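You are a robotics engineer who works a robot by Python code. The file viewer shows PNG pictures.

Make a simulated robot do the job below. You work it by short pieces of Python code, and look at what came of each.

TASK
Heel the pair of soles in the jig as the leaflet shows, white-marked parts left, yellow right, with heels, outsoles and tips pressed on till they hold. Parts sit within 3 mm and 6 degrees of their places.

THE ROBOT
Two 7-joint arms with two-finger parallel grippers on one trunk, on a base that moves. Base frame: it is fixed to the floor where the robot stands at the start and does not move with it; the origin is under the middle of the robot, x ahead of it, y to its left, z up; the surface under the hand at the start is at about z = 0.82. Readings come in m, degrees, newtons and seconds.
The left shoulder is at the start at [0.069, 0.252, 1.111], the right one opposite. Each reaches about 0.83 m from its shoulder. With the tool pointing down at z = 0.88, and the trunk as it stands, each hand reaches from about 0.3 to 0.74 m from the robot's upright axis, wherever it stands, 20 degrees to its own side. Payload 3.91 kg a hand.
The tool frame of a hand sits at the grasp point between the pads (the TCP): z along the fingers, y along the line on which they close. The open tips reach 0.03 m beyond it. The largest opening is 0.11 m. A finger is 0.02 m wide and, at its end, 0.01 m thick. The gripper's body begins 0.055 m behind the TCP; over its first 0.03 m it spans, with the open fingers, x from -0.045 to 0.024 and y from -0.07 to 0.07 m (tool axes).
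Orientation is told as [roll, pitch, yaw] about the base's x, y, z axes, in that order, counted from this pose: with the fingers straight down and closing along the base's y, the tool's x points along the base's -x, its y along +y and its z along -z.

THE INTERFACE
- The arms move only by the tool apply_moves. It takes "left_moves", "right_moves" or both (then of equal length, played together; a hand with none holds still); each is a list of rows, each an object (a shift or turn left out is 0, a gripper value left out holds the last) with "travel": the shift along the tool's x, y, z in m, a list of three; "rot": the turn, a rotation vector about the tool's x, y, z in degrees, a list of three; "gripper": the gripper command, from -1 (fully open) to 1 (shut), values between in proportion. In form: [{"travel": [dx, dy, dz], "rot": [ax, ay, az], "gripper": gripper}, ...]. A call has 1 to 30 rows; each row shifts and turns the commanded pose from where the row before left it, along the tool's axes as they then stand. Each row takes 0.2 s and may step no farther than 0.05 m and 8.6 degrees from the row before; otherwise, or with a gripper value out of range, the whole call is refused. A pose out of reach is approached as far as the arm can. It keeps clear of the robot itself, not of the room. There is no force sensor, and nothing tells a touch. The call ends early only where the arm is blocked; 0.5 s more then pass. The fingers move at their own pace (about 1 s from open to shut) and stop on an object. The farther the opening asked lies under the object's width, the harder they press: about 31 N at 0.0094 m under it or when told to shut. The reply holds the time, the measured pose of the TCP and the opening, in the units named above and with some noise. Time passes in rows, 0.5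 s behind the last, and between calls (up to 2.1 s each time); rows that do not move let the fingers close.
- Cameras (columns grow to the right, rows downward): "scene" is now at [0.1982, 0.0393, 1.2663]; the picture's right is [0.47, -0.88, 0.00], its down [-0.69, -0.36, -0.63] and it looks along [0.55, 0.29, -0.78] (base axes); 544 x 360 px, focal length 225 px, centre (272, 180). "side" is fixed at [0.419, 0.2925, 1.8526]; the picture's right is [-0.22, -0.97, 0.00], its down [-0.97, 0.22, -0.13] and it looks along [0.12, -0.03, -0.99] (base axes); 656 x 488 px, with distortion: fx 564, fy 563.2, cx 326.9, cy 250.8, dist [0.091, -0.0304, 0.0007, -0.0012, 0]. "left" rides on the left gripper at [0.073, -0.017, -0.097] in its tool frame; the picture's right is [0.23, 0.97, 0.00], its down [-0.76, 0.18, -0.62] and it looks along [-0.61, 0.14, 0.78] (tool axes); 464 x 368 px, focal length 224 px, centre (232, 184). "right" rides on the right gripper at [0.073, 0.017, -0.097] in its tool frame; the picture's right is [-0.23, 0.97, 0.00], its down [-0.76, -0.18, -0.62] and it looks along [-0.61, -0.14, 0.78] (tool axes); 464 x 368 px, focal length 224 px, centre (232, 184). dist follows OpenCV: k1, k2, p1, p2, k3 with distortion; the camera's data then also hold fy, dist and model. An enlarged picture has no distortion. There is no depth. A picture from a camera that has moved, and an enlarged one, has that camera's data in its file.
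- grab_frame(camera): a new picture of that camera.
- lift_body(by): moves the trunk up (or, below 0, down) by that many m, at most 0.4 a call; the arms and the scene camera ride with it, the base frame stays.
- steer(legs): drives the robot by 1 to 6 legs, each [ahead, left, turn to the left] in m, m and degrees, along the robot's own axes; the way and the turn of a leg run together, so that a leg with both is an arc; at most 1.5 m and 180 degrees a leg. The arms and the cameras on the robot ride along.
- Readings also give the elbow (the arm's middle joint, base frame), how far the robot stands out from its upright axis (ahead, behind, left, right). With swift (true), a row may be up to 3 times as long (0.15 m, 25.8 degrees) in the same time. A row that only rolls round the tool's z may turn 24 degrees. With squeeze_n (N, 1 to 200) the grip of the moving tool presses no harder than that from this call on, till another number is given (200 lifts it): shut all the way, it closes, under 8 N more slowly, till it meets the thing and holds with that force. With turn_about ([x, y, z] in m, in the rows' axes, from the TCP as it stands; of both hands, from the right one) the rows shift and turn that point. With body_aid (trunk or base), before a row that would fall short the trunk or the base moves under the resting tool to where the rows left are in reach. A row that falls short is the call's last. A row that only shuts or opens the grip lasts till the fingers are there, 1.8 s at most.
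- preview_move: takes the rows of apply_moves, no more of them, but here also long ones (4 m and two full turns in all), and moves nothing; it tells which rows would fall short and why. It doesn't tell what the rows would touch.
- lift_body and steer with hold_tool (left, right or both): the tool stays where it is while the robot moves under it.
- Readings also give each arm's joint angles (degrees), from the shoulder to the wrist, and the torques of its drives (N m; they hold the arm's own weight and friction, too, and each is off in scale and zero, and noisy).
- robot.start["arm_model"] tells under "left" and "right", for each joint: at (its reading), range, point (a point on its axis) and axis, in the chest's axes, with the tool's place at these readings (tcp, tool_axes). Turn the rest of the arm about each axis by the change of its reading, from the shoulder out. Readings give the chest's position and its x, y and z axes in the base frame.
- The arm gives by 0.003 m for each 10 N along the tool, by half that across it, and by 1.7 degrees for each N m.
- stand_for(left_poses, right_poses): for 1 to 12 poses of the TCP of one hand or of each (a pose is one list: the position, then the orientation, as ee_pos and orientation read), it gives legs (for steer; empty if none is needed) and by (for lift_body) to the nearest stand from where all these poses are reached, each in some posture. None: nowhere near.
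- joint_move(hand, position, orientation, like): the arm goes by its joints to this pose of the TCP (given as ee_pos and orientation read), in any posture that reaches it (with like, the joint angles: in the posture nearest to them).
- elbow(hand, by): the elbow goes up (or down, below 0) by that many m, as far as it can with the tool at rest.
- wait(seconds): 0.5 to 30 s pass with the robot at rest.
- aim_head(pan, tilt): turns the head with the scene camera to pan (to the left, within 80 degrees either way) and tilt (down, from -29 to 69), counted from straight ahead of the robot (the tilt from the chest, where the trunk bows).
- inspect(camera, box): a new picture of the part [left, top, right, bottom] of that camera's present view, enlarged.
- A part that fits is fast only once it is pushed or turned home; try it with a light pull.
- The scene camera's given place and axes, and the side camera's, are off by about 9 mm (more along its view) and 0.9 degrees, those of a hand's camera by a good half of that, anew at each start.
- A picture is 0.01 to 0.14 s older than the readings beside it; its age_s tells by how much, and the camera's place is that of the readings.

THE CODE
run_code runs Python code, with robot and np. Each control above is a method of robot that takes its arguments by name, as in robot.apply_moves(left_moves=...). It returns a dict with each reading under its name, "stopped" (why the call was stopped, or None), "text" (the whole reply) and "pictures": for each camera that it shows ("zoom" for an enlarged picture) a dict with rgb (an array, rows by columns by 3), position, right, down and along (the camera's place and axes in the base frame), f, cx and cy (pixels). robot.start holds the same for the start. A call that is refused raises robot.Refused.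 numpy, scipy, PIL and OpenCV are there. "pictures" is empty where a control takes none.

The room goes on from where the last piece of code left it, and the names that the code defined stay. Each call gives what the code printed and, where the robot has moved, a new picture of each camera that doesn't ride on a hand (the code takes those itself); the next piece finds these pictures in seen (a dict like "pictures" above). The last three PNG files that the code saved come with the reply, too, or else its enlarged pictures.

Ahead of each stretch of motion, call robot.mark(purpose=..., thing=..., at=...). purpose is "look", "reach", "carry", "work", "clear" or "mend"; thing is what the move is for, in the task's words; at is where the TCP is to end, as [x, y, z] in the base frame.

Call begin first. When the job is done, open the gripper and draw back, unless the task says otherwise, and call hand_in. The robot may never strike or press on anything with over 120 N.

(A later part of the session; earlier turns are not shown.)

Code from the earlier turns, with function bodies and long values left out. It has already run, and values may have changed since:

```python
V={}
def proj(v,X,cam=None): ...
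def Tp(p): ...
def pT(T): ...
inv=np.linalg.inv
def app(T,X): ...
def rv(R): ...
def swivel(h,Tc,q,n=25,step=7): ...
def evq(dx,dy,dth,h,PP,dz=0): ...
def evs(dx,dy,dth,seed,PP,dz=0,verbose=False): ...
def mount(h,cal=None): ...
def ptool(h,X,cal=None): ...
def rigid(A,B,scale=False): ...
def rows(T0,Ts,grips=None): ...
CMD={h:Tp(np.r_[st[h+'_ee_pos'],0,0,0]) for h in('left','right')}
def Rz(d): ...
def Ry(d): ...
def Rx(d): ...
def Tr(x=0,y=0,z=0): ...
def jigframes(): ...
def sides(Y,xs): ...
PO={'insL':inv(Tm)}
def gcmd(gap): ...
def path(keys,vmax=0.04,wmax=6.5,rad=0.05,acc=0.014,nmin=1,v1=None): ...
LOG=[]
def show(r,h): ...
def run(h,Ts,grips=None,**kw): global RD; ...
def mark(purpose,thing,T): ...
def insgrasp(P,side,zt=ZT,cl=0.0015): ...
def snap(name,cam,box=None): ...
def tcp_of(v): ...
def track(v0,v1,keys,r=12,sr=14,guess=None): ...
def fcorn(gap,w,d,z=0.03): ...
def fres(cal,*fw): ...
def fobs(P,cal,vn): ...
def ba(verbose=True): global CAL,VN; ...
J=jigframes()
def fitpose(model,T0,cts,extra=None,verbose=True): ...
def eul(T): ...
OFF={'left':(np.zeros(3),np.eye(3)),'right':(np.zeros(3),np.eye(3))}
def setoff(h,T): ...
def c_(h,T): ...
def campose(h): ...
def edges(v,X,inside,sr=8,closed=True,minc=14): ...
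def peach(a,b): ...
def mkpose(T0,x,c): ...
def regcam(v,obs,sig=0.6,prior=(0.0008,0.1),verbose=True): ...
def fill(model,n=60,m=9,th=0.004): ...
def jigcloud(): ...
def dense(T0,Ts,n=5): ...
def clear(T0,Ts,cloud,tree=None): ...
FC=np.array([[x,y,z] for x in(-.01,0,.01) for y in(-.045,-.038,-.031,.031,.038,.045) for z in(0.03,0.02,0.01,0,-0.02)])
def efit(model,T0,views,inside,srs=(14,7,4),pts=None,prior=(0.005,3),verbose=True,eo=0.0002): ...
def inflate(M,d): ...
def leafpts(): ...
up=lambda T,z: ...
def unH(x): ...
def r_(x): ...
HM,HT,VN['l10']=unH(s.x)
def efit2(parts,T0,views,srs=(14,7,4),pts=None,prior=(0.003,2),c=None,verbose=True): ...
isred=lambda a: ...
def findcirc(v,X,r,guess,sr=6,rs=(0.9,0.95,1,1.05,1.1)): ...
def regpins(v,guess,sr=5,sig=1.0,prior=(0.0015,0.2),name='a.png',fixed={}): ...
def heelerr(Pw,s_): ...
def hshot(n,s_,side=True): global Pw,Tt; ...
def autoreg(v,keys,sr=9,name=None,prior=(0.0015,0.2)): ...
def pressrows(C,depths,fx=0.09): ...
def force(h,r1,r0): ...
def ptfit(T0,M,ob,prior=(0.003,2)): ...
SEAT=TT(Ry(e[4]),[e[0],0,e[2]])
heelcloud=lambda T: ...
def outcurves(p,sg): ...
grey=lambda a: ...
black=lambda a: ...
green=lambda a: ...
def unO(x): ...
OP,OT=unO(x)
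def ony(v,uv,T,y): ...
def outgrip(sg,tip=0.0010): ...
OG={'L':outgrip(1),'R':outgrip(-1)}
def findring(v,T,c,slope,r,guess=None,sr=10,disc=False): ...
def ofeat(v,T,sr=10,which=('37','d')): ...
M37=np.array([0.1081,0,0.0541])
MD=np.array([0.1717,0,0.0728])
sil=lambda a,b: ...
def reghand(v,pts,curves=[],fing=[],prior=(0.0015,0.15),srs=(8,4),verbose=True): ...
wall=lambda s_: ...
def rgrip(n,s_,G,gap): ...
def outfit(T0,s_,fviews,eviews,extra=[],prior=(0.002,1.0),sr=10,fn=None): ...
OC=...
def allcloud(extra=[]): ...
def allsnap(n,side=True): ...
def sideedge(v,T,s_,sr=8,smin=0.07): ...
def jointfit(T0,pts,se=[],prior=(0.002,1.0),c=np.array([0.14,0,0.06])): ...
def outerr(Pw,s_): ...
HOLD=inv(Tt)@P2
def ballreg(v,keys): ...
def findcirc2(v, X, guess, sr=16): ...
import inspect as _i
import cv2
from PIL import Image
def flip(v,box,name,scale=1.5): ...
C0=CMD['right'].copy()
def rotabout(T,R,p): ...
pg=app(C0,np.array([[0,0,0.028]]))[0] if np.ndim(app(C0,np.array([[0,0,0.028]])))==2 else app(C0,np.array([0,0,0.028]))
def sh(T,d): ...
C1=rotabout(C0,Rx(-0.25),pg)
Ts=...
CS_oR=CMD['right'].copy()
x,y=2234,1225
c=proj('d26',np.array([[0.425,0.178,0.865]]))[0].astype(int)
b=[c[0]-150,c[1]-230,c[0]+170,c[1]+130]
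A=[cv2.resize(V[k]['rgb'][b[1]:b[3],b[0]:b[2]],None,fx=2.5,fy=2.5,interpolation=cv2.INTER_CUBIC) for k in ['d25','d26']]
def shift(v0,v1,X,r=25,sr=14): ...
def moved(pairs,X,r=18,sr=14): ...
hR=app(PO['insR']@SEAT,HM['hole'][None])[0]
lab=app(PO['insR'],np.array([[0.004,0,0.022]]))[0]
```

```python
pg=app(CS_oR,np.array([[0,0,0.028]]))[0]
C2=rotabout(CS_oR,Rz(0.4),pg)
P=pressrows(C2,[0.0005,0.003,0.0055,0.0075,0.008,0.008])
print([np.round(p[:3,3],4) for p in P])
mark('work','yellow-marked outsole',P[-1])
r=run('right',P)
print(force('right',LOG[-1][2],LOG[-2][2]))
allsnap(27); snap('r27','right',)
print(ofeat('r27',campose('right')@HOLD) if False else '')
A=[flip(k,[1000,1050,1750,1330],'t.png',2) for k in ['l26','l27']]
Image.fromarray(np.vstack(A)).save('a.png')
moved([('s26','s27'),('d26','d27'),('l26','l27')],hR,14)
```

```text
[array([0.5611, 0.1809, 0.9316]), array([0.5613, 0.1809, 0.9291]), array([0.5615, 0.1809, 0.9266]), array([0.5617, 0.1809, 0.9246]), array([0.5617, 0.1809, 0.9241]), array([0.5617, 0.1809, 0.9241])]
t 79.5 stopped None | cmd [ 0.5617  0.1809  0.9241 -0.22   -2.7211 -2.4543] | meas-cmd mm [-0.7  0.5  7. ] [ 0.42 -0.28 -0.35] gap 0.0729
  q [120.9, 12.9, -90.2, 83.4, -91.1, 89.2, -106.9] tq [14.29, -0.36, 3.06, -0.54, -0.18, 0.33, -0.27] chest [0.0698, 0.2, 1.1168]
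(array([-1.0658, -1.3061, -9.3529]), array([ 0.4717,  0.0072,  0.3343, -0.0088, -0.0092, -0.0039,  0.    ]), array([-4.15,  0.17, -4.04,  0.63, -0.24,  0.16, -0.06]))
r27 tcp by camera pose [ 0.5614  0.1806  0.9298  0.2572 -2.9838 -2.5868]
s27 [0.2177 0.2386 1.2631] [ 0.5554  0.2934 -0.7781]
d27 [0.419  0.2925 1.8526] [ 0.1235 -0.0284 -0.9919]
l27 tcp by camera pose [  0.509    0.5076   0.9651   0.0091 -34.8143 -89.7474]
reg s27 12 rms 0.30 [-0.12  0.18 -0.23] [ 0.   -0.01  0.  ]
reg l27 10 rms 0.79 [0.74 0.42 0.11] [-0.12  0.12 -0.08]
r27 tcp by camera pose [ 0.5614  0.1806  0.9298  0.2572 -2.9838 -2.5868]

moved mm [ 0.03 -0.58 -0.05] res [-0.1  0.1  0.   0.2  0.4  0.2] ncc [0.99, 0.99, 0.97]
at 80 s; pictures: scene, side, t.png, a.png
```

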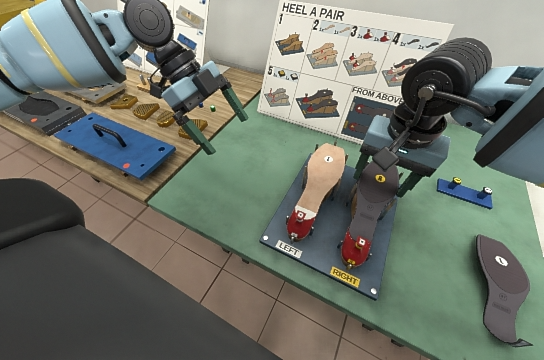

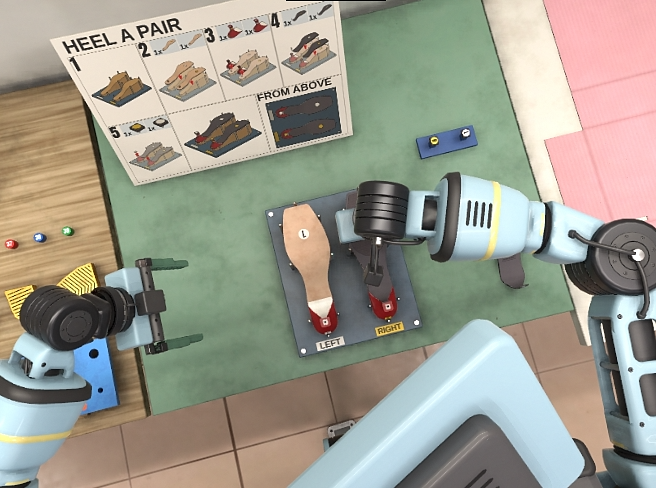

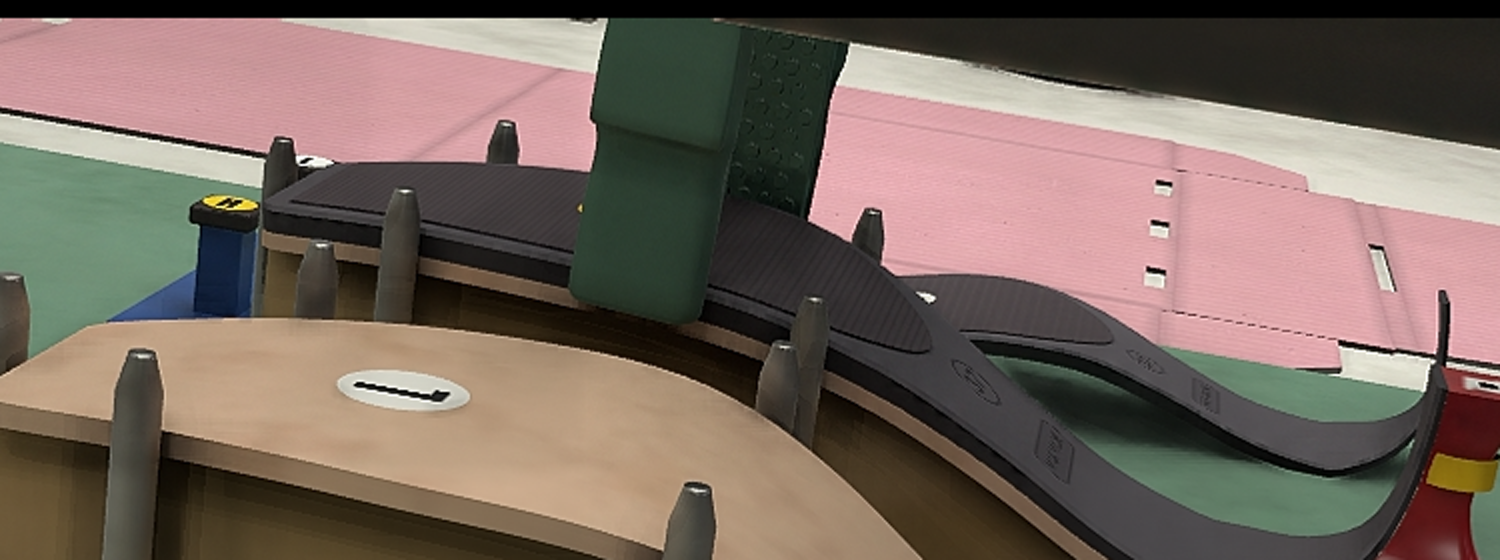

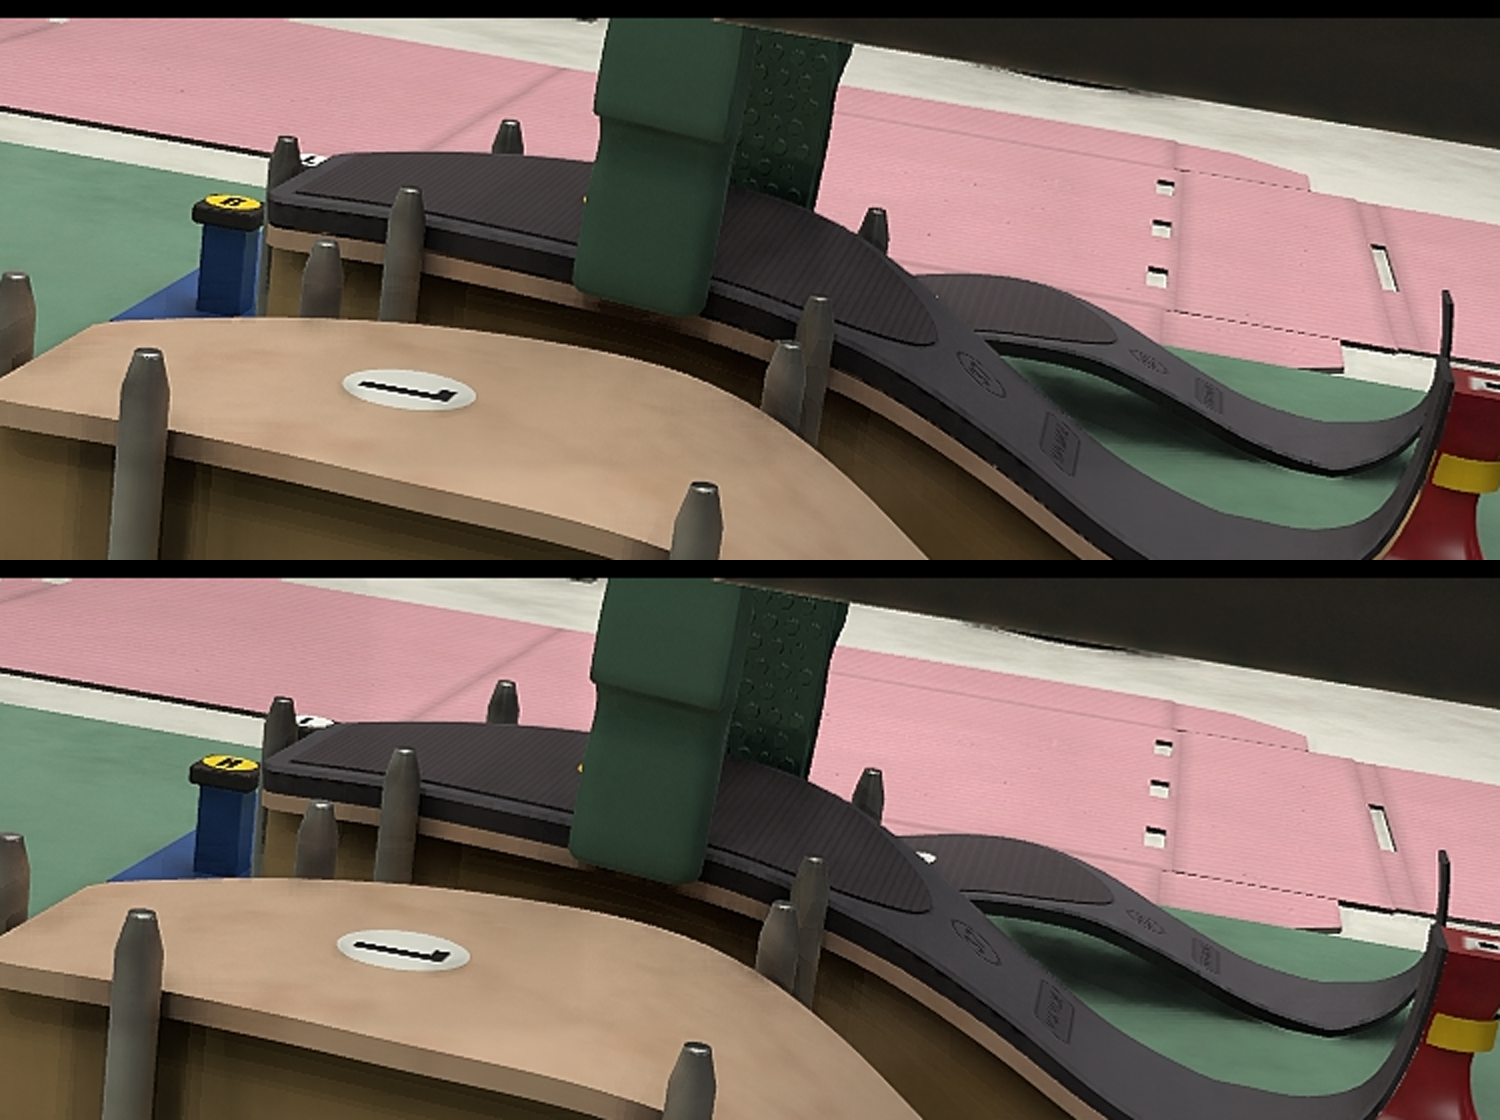

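```python
def pixshift(v0,v1,p,r=60,sr=25):
    g0=cv2.cvtColor(V[v0]['rgb'],cv2.COLOR_RGB2GRAY); g1=cv2.cvtColor(V[v1]['rgb'],cv2.COLOR_RGB2GRAY)
    t=cv2.getRectSubPix(g0,(2*r+1,2*r+1),tuple(map(float,p)),patchType=cv2.CV_32F)
    w=cv2.getRectSubPix(g1,(2*(r+sr)+1,2*(r+sr)+1),tuple(map(float,p)),patchType=cv2.CV_32F)
    m=cv2.matchTemplate(w,t,cv2.TM_CCOEFF_NORMED); j,i=np.unravel_index(m.argmax(),m.shape)
    def sub(a,b,c): return 0.5*(a-c)/(a-2*b+c)
    dx=sub(*m[j,i-1:i+2]) if 0<i<m.shape[1]-1 else 0; dy=sub(*m[j-1:j+2,i]) if 0<j<m.shape[0]-1 else 0
    return np.round([i-sr+dx,j-sr+dy,m.max()],2)
for a,b in [('r25','r26'),('r26','r27')]:
    print(pixshift(a,b,(1260.8,408.3),70),pixshift(a,b,(1458.9,1066.3),90))
X37=app(PO['insR'],np.array([M37[0] if np.ndim(M37[0]) else M37]))[0] if True else None
print(M37,MD,X37)
```

```text
[-0.2   0.04  0.93] [0.03 0.2  0.91]
[ 0.01 -0.3   0.99] [ 0.08 -0.38  1.  ]
[0.1081 0.     0.0541] [0.1717 0.     0.0728] [0.5111 0.1787 0.8881]
at 80 s; pictures: none, as the robot has not moved
```

```python
CSEAT_R=sh(C2,[0,0,-0.0012])
P=pressrows(CSEAT_R,[0.003,0.0])+[sh(CSEAT_R,[0,0,0.002]),sh(CSEAT_R,[0,0,0.0035]),sh(CSEAT_R,[0,0,0.0035])]
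mark('work','yellow-marked outsole',P[-1])
r=run('right',P)
print(force('right',LOG[-1][2],LOG[-4][2]))
allsnap(28); snap('r28','right',)
A=[flip(k,[950,1050,1750,1380],'t.png',1.9) for k in ['l27','l28']]
Image.fromarray(np.vstack(A)).save('a.png')
moved([('s27','s28'),('d27','d28'),('l27','l28')],hR,14,20)
print(pixshift('r27','r28',(1260.8,408.3),70),pixshift('r27','r28',(1458.9,1066.3),90))
```

```text
t 80.9 stopped None | cmd [ 0.561   0.1809  0.9344 -0.22   -2.7211 -2.4543] | meas-cmd mm [-0.6  1.  -0.7] [ 0.12 -0.28  0.05] gap 0.0729
  q [121.3, 12.8, -90.2, 83.4, -90.9, 89.7, -107.0] tq [20.5, -0.23, 7.51, -0.78, 0.18, 0.27, -0.15] chest [0.0718, 0.1993, 1.1178]
(array([-0.9405, -0.3929,  0.2572]), array([ 0.4711,  0.0085,  0.3329, -0.0104, -0.0096, -0.0026, -0.    ]), array([ 0.16, -0.06, -0.3 ,  0.33,  0.12, -0.02, -0.03]))
r28 tcp by camera pose [ 0.5616  0.1815  0.9342 -0.0188 -2.9679 -2.365 ]
s28 [0.219  0.2385 1.2628] [ 0.5546  0.2934 -0.7787]
d28 [0.419  0.2925 1.8526] [ 0.1235 -0.0284 -0.9919]
l28 tcp by camera pose [  0.5097   0.5076   0.9651  -0.1295 -34.7715 -89.6678]
reg s28 12 rms 0.28 [-0.11  0.19 -0.28] [ 0.01 -0.01  0.  ]
reg l28 9 rms 0.58 [ 0.72  0.16 -0.  ] [-0.13 -0.   -0.05]
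r28 tcp by camera pose [ 0.5616  0.1815  0.9342 -0.0188 -2.9679 -2.365 ]
moved mm [ 0.01 -0.69  2.1 ] res [-0.2  0.3  0.   0.2  0.6  0.4] ncc [0.98, 1.0, 0.78]
[-0.02  0.02  0.97] [-0.03  0.02  1.  ]
at 81 s; pictures: scene, side, t.png, a.png
```

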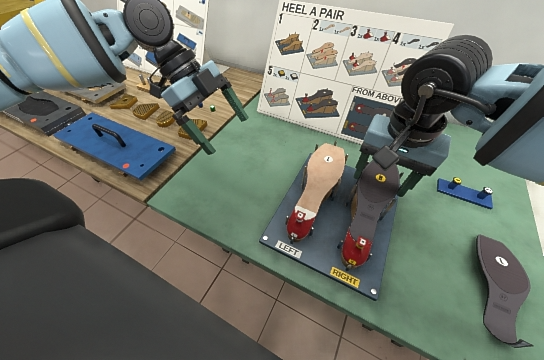

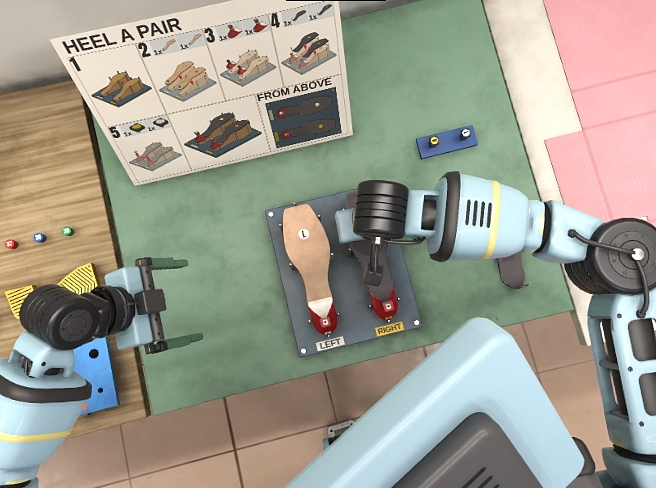

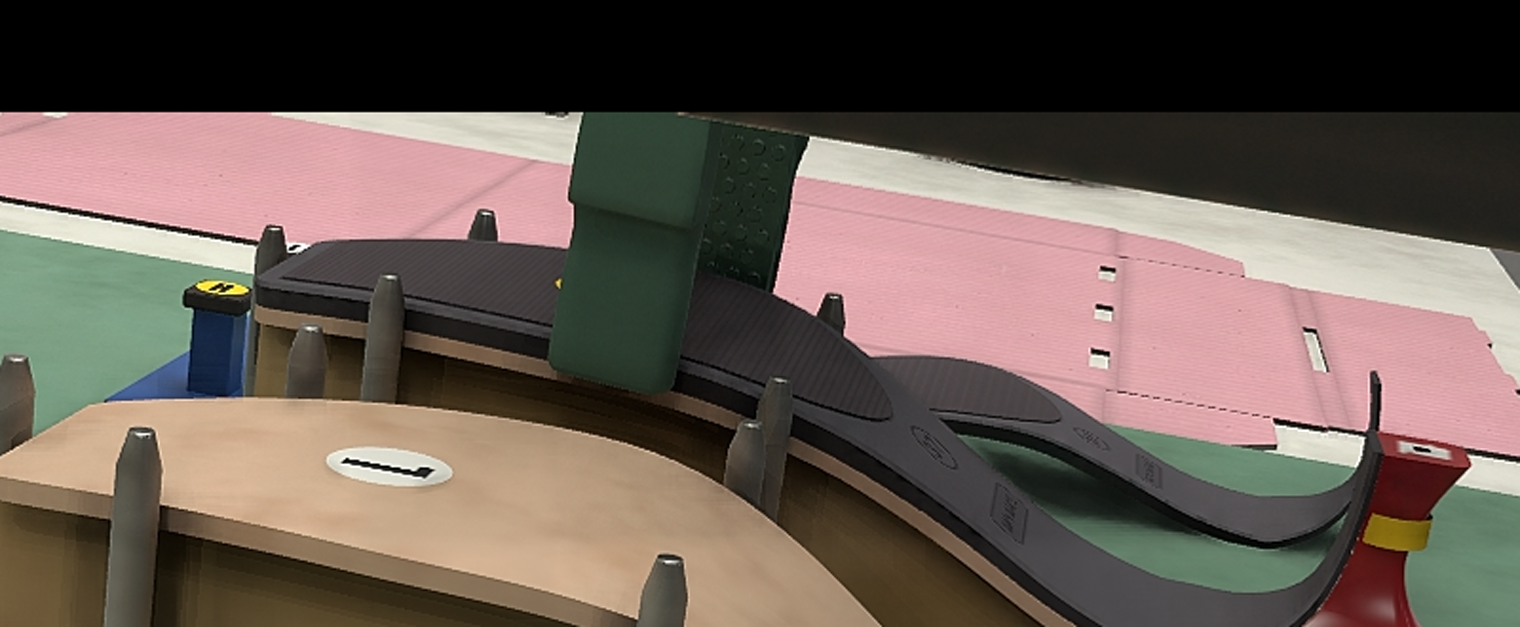

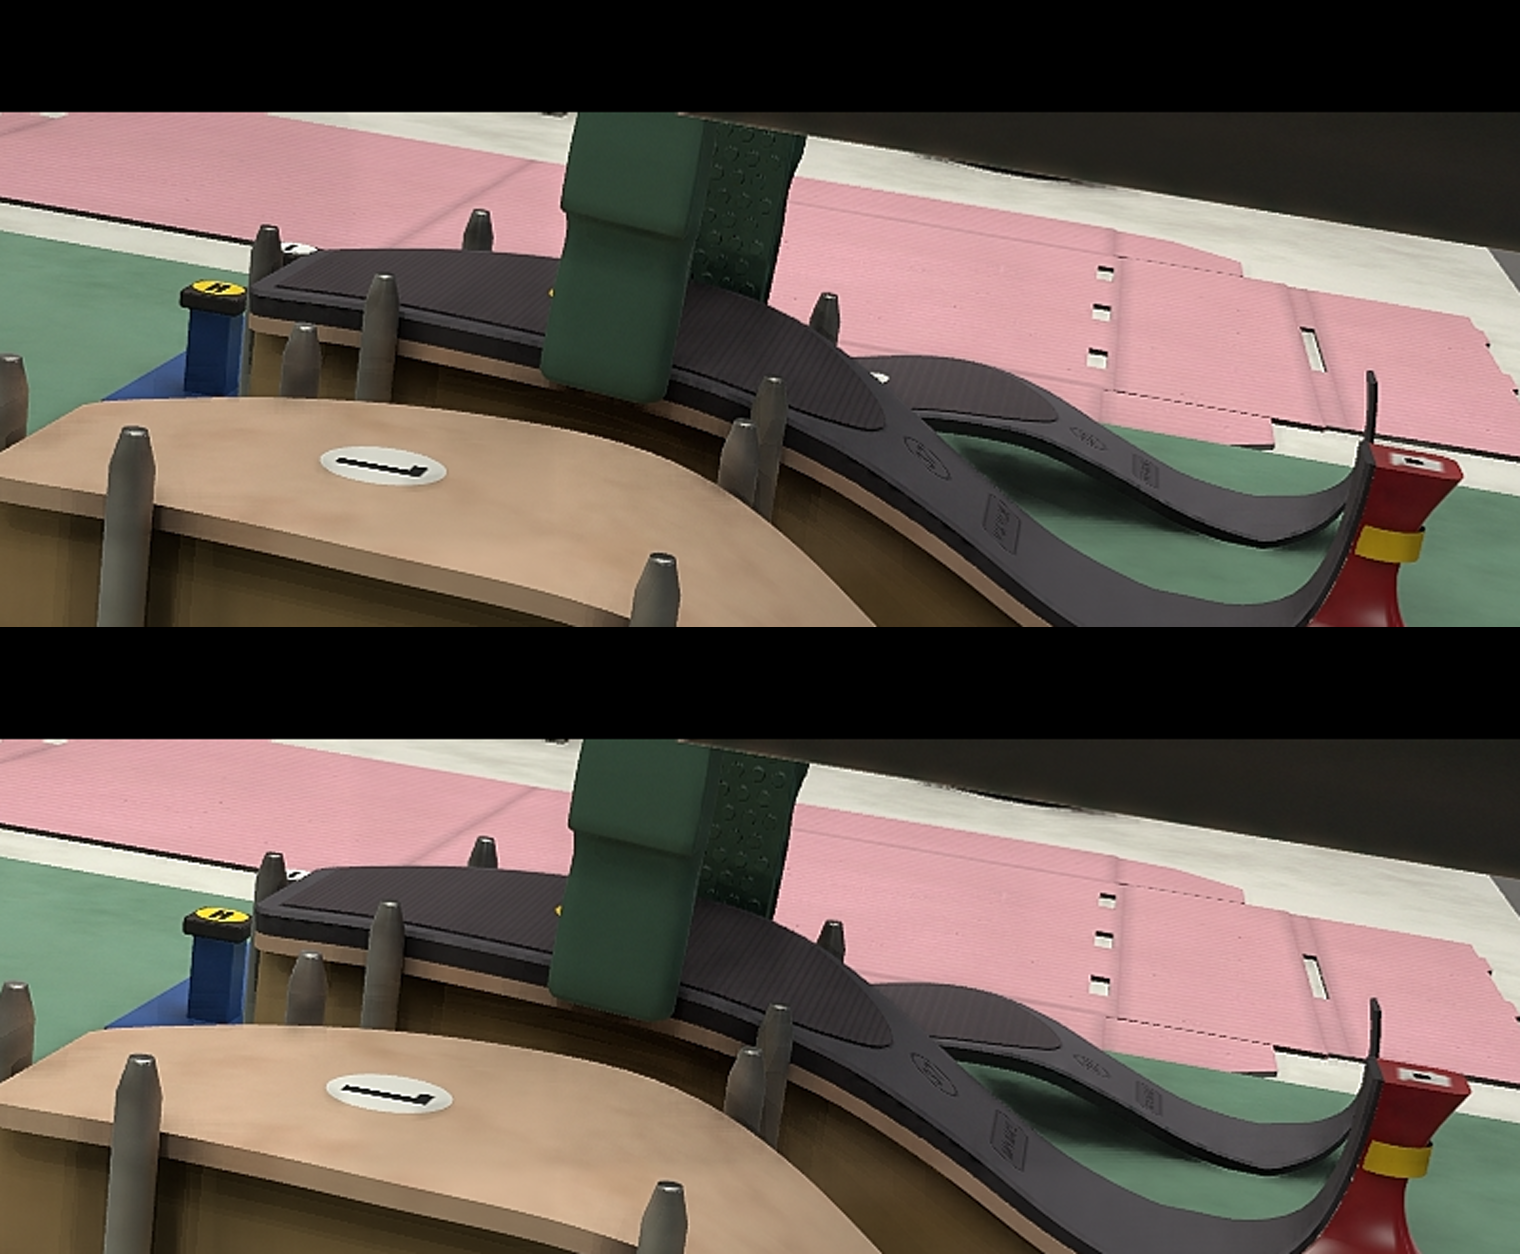

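```python
def flipc(v,X,w,h,scale):
    p=proj(v,np.atleast_2d(X))[0]
    a=cv2.getRectSubPix(V[v]['rgb'],(w,h),tuple(map(float,p)))
    return np.ascontiguousarray(cv2.resize(a,None,fx=scale,fy=scale,interpolation=cv2.INTER_CUBIC)[::-1,::-1])
rowsI=[]
for k in ['l26','l27','l28']:
    rowsI.append(np.hstack([flipc(k,X,130,85,4) for X in [[0.625,0.195,0.896],[0.562,0.22,0.902],[0.433,0.18,0.9]]]))
Image.fromarray(np.vstack(rowsI)).save('a.png')
print(pT(OT['L']@OG['L']),pT(PO['insL']@OG['L']),pT(OG['L']),pT(OG['R']),pT(inv(HOLD)))
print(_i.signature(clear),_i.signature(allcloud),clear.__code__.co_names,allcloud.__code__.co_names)
for l in LOG[-16:]:
    print(l[0], type(l[1]), (len(l[1]) if hasattr(l[1],'__len__') else l[1]))
```

```text
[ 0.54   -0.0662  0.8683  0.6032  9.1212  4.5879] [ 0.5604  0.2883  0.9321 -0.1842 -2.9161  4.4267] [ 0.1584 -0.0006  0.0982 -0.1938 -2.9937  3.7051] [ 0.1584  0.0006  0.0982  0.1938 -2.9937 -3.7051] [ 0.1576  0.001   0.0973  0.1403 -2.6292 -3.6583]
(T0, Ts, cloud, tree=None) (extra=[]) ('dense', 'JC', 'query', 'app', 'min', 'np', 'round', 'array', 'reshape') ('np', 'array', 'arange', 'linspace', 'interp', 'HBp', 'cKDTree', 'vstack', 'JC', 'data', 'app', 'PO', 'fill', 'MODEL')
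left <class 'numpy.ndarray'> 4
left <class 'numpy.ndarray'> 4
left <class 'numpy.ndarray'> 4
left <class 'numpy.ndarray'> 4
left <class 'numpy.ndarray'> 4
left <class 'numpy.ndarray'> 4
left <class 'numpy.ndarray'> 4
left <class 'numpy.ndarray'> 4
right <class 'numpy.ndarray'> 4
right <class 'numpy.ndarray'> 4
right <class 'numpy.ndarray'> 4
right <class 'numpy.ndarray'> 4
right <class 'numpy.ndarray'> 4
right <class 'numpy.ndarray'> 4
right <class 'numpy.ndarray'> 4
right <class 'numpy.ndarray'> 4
at 81 s; pictures: a.png
```

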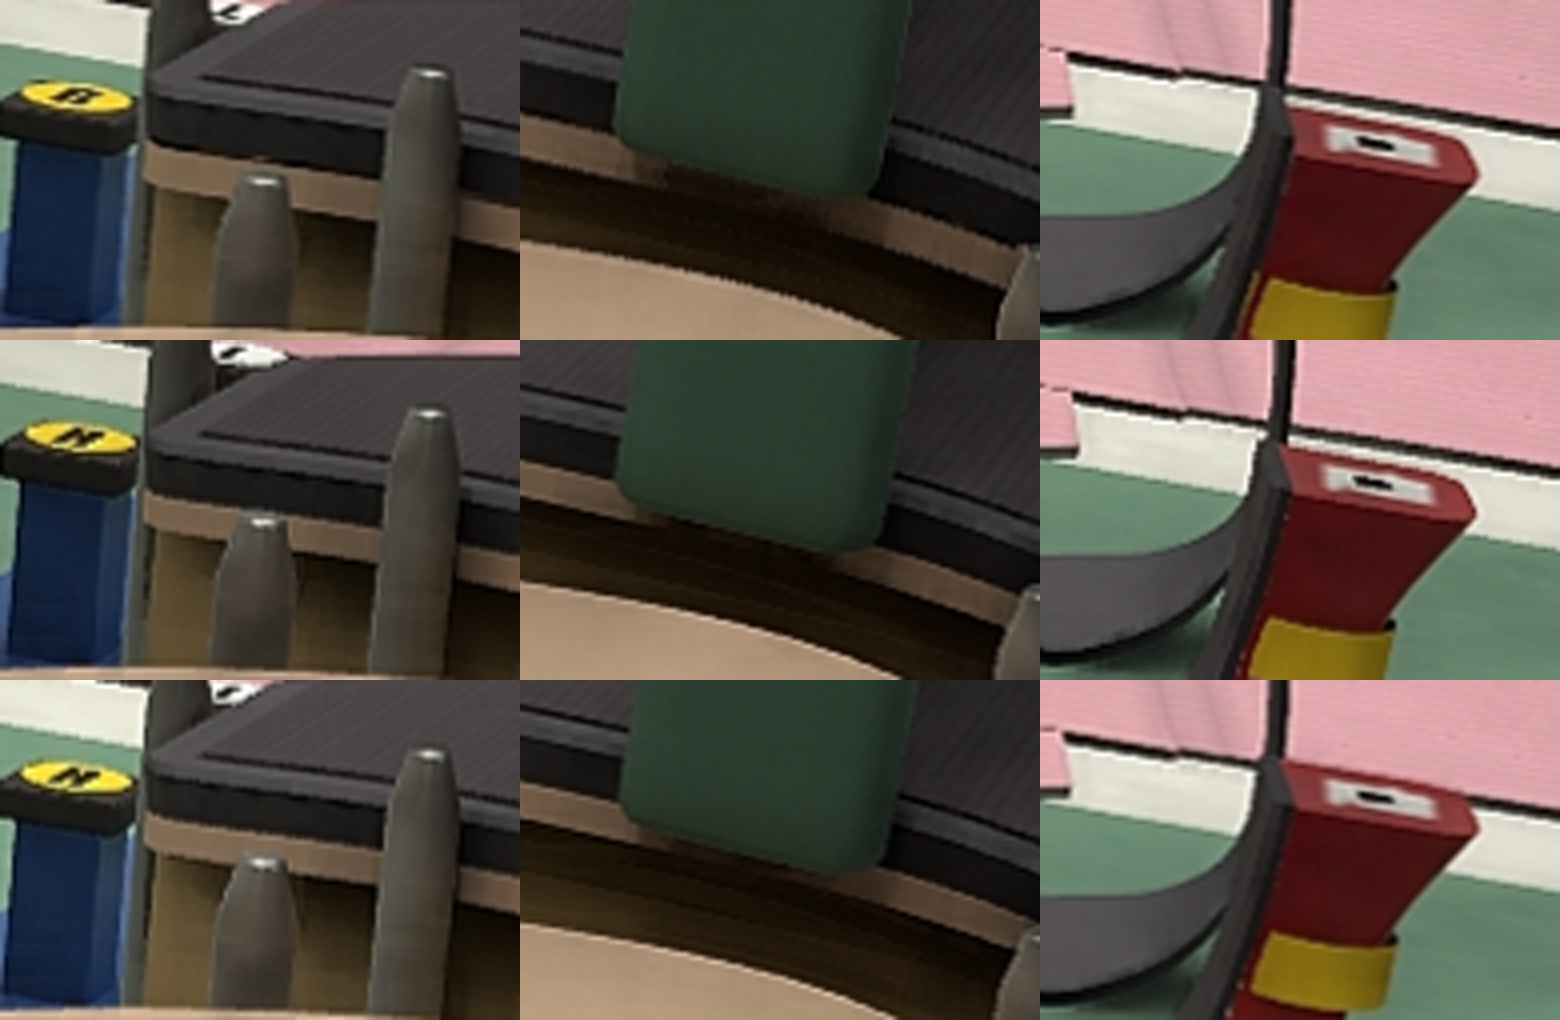

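```python
for l in LOG[-9:]:
    print(l[0], pT(l[1]), len(l), {k:l[2][k] for k in l[2] if 'time' in k or 'open' in k or 'grip' in k})
print(list(LOG[-1][2].keys()))
print(gcmd(0.09),gcmd(0.06), pT(OT['R']@OG['R']))
for k in ['r22','r23','r24','r25']:
    if k in V: print(k,pT(V[k]['cmd']['right']) if isinstance(V[k]['cmd'],dict) else pT(V[k]['cmd']))
print(FC.shape, FC.min(0),FC.max(0), OC['L'].shape, OC['L'].min(0), OC['L'].max(0))
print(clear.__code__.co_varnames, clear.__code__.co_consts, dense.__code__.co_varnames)
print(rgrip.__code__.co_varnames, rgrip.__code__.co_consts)
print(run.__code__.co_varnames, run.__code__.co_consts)
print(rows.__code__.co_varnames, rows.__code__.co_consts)
```

```text
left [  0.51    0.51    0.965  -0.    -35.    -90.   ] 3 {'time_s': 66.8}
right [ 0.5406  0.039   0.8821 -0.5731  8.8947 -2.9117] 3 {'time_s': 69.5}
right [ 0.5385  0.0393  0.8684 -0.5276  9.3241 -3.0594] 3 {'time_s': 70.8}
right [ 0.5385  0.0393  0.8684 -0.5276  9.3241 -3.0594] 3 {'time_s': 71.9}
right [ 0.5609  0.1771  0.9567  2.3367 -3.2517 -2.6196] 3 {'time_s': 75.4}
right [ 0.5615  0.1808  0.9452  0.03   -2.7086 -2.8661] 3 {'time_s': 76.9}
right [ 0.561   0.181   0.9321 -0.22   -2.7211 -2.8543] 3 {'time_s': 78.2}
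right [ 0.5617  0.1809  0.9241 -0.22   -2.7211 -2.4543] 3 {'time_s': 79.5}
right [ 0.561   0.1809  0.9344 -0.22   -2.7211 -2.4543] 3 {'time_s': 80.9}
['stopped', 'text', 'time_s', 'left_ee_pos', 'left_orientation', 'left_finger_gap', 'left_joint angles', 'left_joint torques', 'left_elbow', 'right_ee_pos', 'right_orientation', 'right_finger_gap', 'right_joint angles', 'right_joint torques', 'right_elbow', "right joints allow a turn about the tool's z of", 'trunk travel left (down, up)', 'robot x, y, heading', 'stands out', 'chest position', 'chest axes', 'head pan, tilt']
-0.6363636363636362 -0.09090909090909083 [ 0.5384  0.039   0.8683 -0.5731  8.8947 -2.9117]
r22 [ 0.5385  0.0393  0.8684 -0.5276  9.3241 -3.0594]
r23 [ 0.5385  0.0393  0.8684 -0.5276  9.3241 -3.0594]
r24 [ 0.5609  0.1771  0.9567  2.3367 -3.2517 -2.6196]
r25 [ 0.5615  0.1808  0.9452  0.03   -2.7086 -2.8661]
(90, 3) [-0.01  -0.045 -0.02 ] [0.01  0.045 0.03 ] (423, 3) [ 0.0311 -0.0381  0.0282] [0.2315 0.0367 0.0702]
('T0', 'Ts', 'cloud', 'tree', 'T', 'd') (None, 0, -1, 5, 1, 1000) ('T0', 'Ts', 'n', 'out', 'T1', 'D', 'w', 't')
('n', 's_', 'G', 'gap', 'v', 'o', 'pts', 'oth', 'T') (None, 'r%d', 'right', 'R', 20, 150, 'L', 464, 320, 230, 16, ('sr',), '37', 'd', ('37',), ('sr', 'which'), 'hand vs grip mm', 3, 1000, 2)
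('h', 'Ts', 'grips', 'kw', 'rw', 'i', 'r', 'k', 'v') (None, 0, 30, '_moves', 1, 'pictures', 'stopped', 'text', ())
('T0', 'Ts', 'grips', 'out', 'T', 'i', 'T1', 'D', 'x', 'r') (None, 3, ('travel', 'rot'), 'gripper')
at 81 s; pictures: none, as the robot has not moved
```

```python
GL=OT['L']@OG['L']
OFFT=(np.array([-0.0006,0.0003,0.0001]),OFF['right'][1])
# command for the grip: reuse the correction found at the first outsole
GRc=[l for l in LOG if l[0]=='right'][-7][1]; print(pT(GRc))
GR=OT['R']@OG['R']
dR=GRc[:3,:3]@GR[:3,:3].T; dp=GRc[:3,3]-GR[:3,3]
GLc=GL.copy(); GLc[:3,:3]=dR@GL[:3,:3]; GLc[:3,3]+=dp
PRE=GLc@Tr(0,0,-0.014) if False else GLc.copy()
PRE[:3,3]=GLc[:3,3]-0.014*GLc[:3,2]
print(pT(GLc),pT(PRE))
Cdown=sh(CSEAT_R,[0,0,-0.0003])
K1=sh(Cdown,[0,0,0.030])
K2=PRE.copy(); K2[:3,3]=[0.549,-0.03,0.955]
K3=PRE.copy(); K3[:3,3]=PRE[:3,3]-0.03*GLc[:3,2]
Ts=path([Cdown,K1,K2,K3,PRE],vmax=0.045,rad=0.03)
for T in Ts: print(pT(T))
from scipy.spatial import cKDTree
AC2=allcloud([app(PO['insR'],OC['R']),app(OT['L'],OC['L'])])
print(type(AC2))
print(clear(Cdown,Ts,FC,AC2))
```

```text
[ 0.5385  0.0393  0.8684 -0.5276  9.3241 -3.0594]
[ 0.54   -0.0659  0.8684  0.7051  9.541   4.4495] [ 0.5423 -0.0659  0.8822  0.7051  9.541   4.4495]
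[ 0.561   0.1805  0.94   -0.2196 -2.694  -2.4393]
[ 0.5603  0.1677  0.9578 -0.2055 -1.9513 -2.028 ]
[ 0.5582  0.1316  0.9593 -0.1366  0.1561 -0.8598]
[0.5557 0.0883 0.9581 0.0028 2.68   0.5455]
[0.5533 0.0449 0.957  0.2047 5.1998 1.9612]
[0.5508 0.0016 0.9558 0.4703 7.7138 3.3929]
[ 0.5486 -0.0387  0.9426  0.6923  9.4483  4.3955]
[ 0.5467 -0.0602  0.9136  0.7051  9.541   4.4495]
[ 0.5439 -0.0656  0.8916  0.7051  9.541   4.4495]
[ 0.5423 -0.0659  0.8822  0.7051  9.541   4.4495]
<class 'scipy.spatial._ckdtree.cKDTree'>
[ 1.4 12.3 26.7 23.5 30.8 66.3 75.7 46.7 24.5 15. ]
at 81 s; pictures: none, as the robot has not moved
```

```python
def fcloud(gap):
    P=[]
    for z in np.arange(-0.02,0.0301,0.005):
        th=0.010 if z>0.012 else 0.016
        for x in (-0.01,-0.005,0,0.005,0.01):
            for y in (gap/2,gap/2+th/2,gap/2+th):
                P+= [[x,y,z],[x,-y,z]]
    return np.array(P)
print(clear(Cdown,Ts,fcloud(0.09),AC2))
mark('work','yellow-marked outsole',Cdown)
r=run('right',[sh(CSEAT_R,[0,0,0.001]),Cdown])
mark('clear','yellow-marked outsole',K1)
r=run('right',[Cdown],[gcmd(0.09)])
assert r['right_finger_gap']>0.085
mark('reach','white-marked outsole',GLc)
r=run('right',Ts+[PRE,PRE])
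allsnap(29)
moved([('s27','s29'),('d27','d29'),('l27','l29')],hR,14,20)
G29=rgrip(29,'L',OG['L'],0.09)
Image.fromarray(cv2.resize(V['r29']['rgb'],None,fx=0.45,fy=0.45,interpolation=cv2.INTER_AREA)).save('b.png')
Image.fromarray(V['s29']['rgb'][675:1775,1484:2884]).save('c.png')
```

```text
[ 7.5 13.4 26.2 22.9 25.  57.3 75.6 46.7 25.5 16.8]
t 81.7 stopped None | cmd [ 0.561   0.1809  0.9306 -0.22   -2.7211 -2.4543] | meas-cmd mm [-0.   2.8  1.2] [0.22 0.02 0.05] gap 0.0729
  q [121.0, 12.7, -90.2, 83.0, -90.9, 89.7, -107.2] tq [19.06, -1.11, 7.03, -1.13, 0.15, 0.35, -0.16] chest [0.0715, 0.1993, 1.1179]
t 82.2 stopped None | cmd [ 0.561   0.1809  0.9306 -0.22   -2.7211 -2.4543] | meas-cmd mm [-0.3  2.1 -0.6] [ 0.22  0.02 -0.05] gap 0.09
  q [121.0, 12.7, -90.3, 83.1, -91.0, 89.6, -107.1] tq [19.49, -1.11, 7.61, -0.81, 0.16, 0.4, -0.14] chest [0.0718, 0.1994, 1.1178]
t 84.8 stopped None | cmd [ 0.5423 -0.0659  0.8822  0.7051  9.541   4.4495] | meas-cmd mm [-1.   0.2 -1. ] [ 0.09 -0.04 -0.15] gap 0.09
  q [113.8, 45.6, -90.2, 92.4, -86.7, 92.8, -137.2] tq [17.96, -0.77, 7.81, -0.56, 0.24, 0.51, -0.14] chest [0.0695, 0.1994, 1.1225]
r29 tcp by camera pose [ 0.5422 -0.0661  0.8815  0.76    9.5332  4.2144]
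s29 [0.2172 0.2385 1.2683] [ 0.5547  0.2934 -0.7786]
d29 [0.419  0.2925 1.8526] [ 0.1235 -0.0284 -0.9919]
l29 tcp by camera pose [  0.5096   0.5076   0.965   -0.1436 -34.7745 -89.6578]
reg s29 13 rms 0.24 [-0.25  0.25 -0.38] [ 0.   -0.03  0.01]
reg l29 10 rms 0.82 [ 0.85  0.49 -0.05] [-0.15  0.03 -0.07]
moved mm [-0.   -0.72 -0.06] res [-0.2  0.2  0.   0.2  0.4  0.3] ncc [0.99, 0.98, 0.9]
r29 tcp by camera pose [ 0.5422 -0.0661  0.8815  0.76    9.5332  4.2144]
r29 37 [  25.   1356.26  353.38    0.98] r29 disc [  95.9  1458.84  994.84    1.02]
reghand r29 [-0.74 -0.86 -0.19] [-0.02  0.02  0.07] pts [[-0.2, 0.0], [0.2, -0.0]] fing [] 
 tcp [ 0.5414 -0.0669  0.8813  0.7371  9.5579  4.2812]
reghand r29 [-0.66 -0.67  0.66] [-0.04  0.15  0.05] pts [[-0.7, 3.3], [-0.7, -0.5]] fing [] 
 tcp [ 0.5413 -0.0668  0.8821  0.7266  9.6876  4.2623]
hand vs grip mm [-418.19  -93.34 -762.76] [-0.95 12.68 -0.61]
at 85 s; pictures: scene, side, b.png, c.png
```

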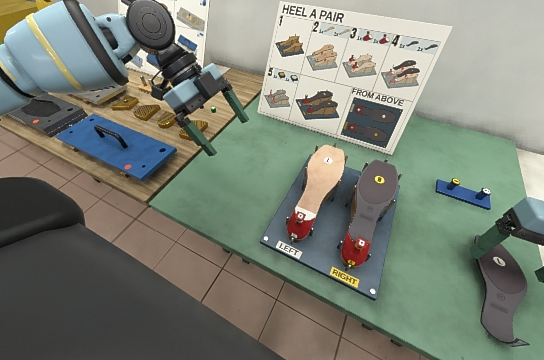

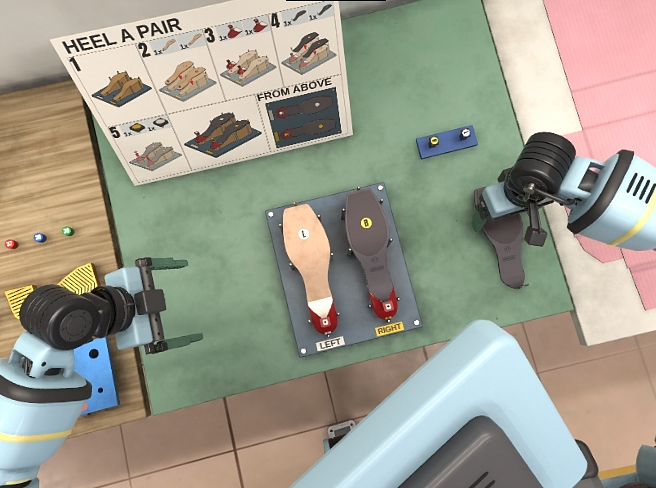

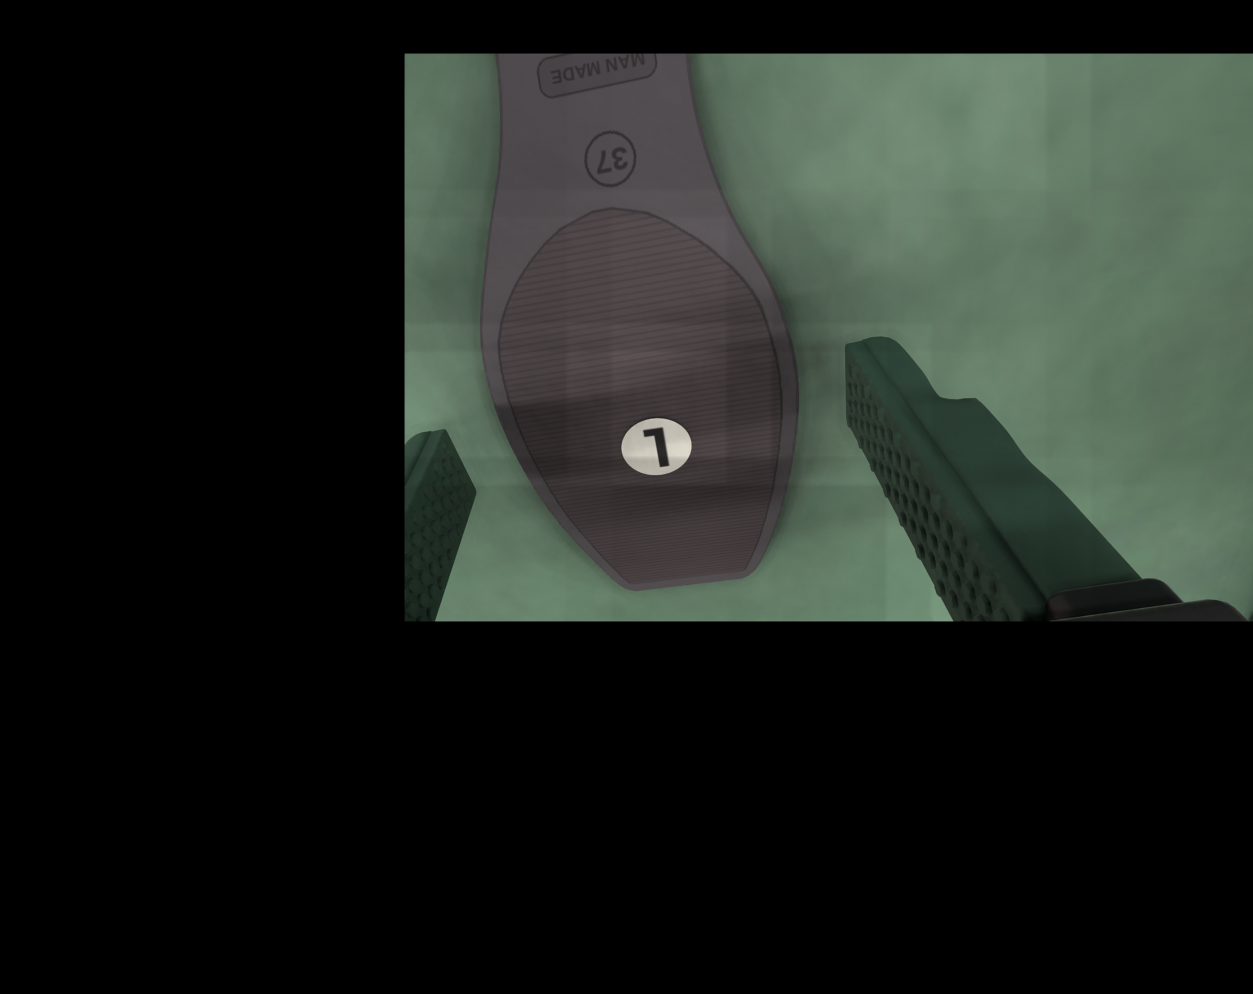

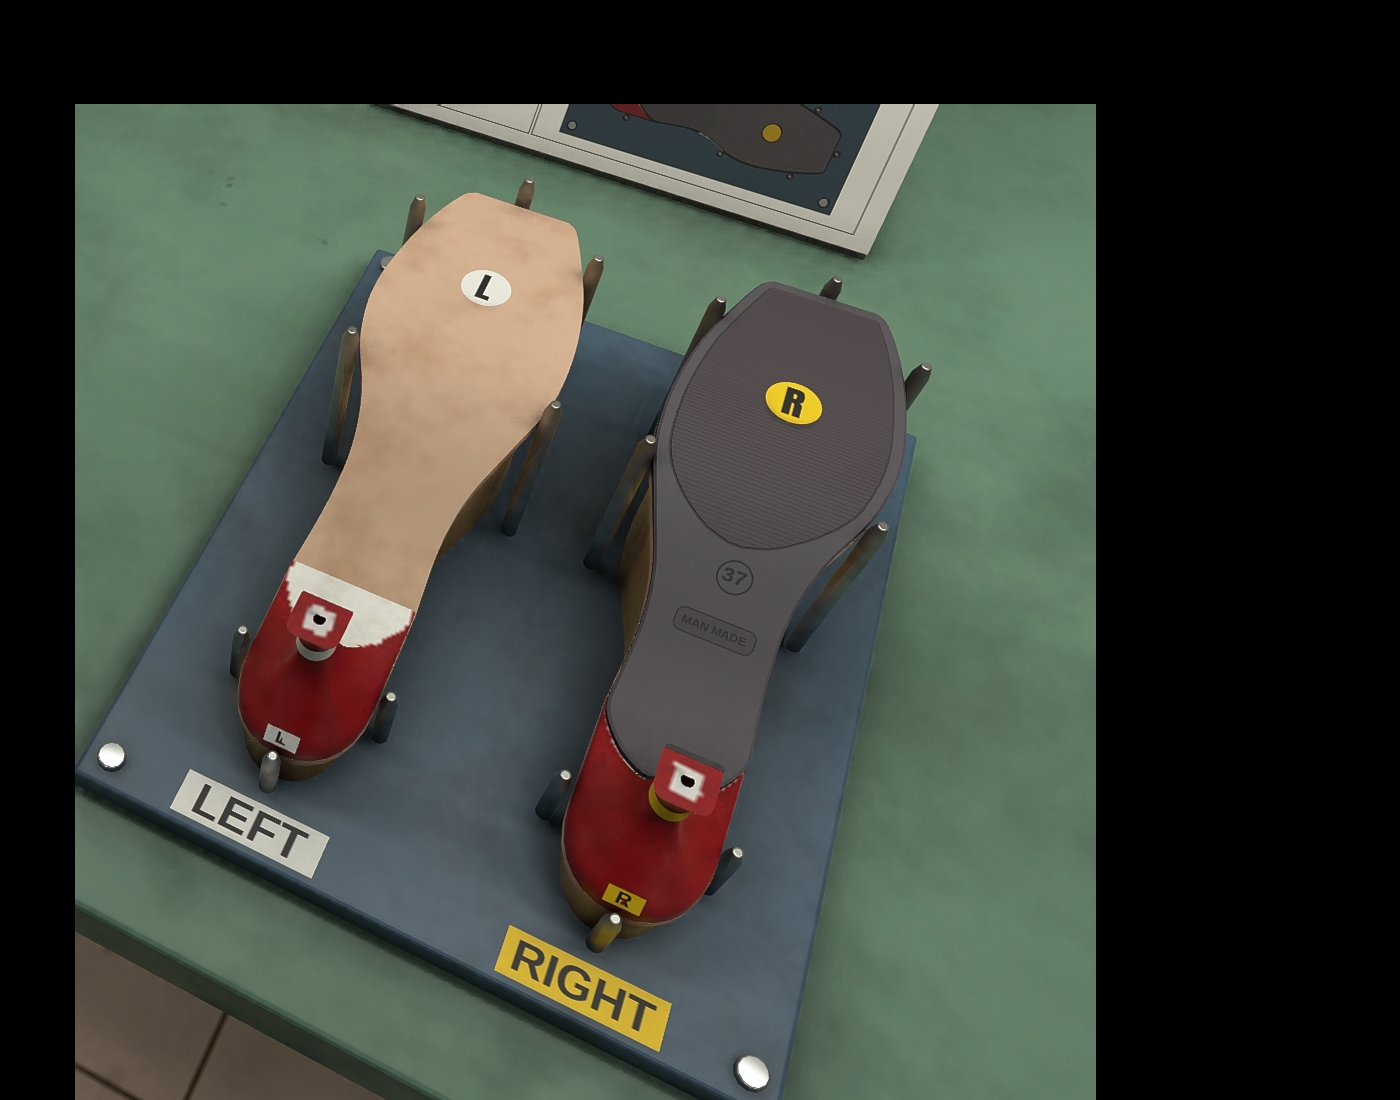

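```python
GLc=Tp([0.5408,-0.0655,0.8684,0.6,9.15,4.72]) if True else None
print(pT(GLc))
mark('reach','white-marked outsole',GLc)
Ts=path([CMD['right'],GLc],vmax=0.007,acc=0.005)
r=run('right',Ts+[GLc])
r=run('right',[GLc],[1.0])
allsnap(30)
G30=rgrip(30,'L',GL,r['right_finger_gap'])
Image.fromarray(cv2.resize(V['r30']['rgb'],None,fx=0.45,fy=0.45,interpolation=cv2.INTER_AREA)).save('b.png')
```

```text
[ 0.5408 -0.0655  0.8684  0.6     9.15    4.72  ]
t 85.9 stopped None | cmd [ 0.5408 -0.0655  0.8684  0.6     9.15    4.72  ] | meas-cmd mm [-1.3  1.4 -0.8] [-0.1  -0.05 -0.02] gap 0.09
  q [112.4, 45.5, -90.7, 92.8, -88.2, 91.3, -137.4] tq [18.0, 0.39, 7.87, -0.2, 0.3, 0.51, -0.14] chest [0.0695, 0.1994, 1.1225]
t 87.2 stopped None | cmd [ 0.5408 -0.0655  0.8684  0.6     9.15    4.72  ] | meas-cmd mm [-1.2  1.2 -0.7] [-0.1  -0.05 -0.02] gap 0.0731
  q [112.4, 45.5, -90.7, 92.8, -88.2, 91.3, -137.4] tq [18.07, 0.15, 7.82, 0.09, 0.25, 0.46, -0.19] chest [0.0696, 0.1994, 1.1225]
r30 tcp by camera pose [ 0.5406 -0.0656  0.8672  0.5789  9.0691  4.7581]
s30 [0.2172 0.2385 1.2682] [ 0.5547  0.2934 -0.7786]
d30 [0.419  0.2925 1.8526] [ 0.1235 -0.0284 -0.9919]
l30 tcp by camera pose [  0.5096   0.5076   0.965   -0.1436 -34.7745 -89.6578]
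reg s30 13 rms 0.24 [-0.26  0.23 -0.17] [ 0.   -0.02  0.  ]
reg l30 10 rms 0.83 [0.84 0.53 0.03] [-0.14  0.03 -0.07]
r30 tcp by camera pose [ 0.5406 -0.0656  0.8672  0.5789  9.0691  4.7581]
r30 37 [  24.9  1347.53  366.73    0.97] r30 disc [  90.   1455.51 1059.94    1.02]
reghand r30 [-0.52 -0.6  -0.25] [-0.01  0.01 -0.  ] pts [[-0.0, 0.0], [-0.0, -0.0]] fing [] 
 tcp [ 0.5401 -0.0662  0.867   0.5674  9.0844  4.7546]
reghand r30 [-0.36 -0.31  0.71] [-0.07  0.19 -0.05] pts [[-0.5, 3.6], [-0.7, -1.1]] fing [] 
 tcp [ 0.5399 -0.066   0.8678  0.5242  9.2679  4.6973]
hand vs grip mm [-0.02  0.17  0.58] [ 0.1   0.15 -0.11]
at 87 s; pictures: scene, side, b.png
```

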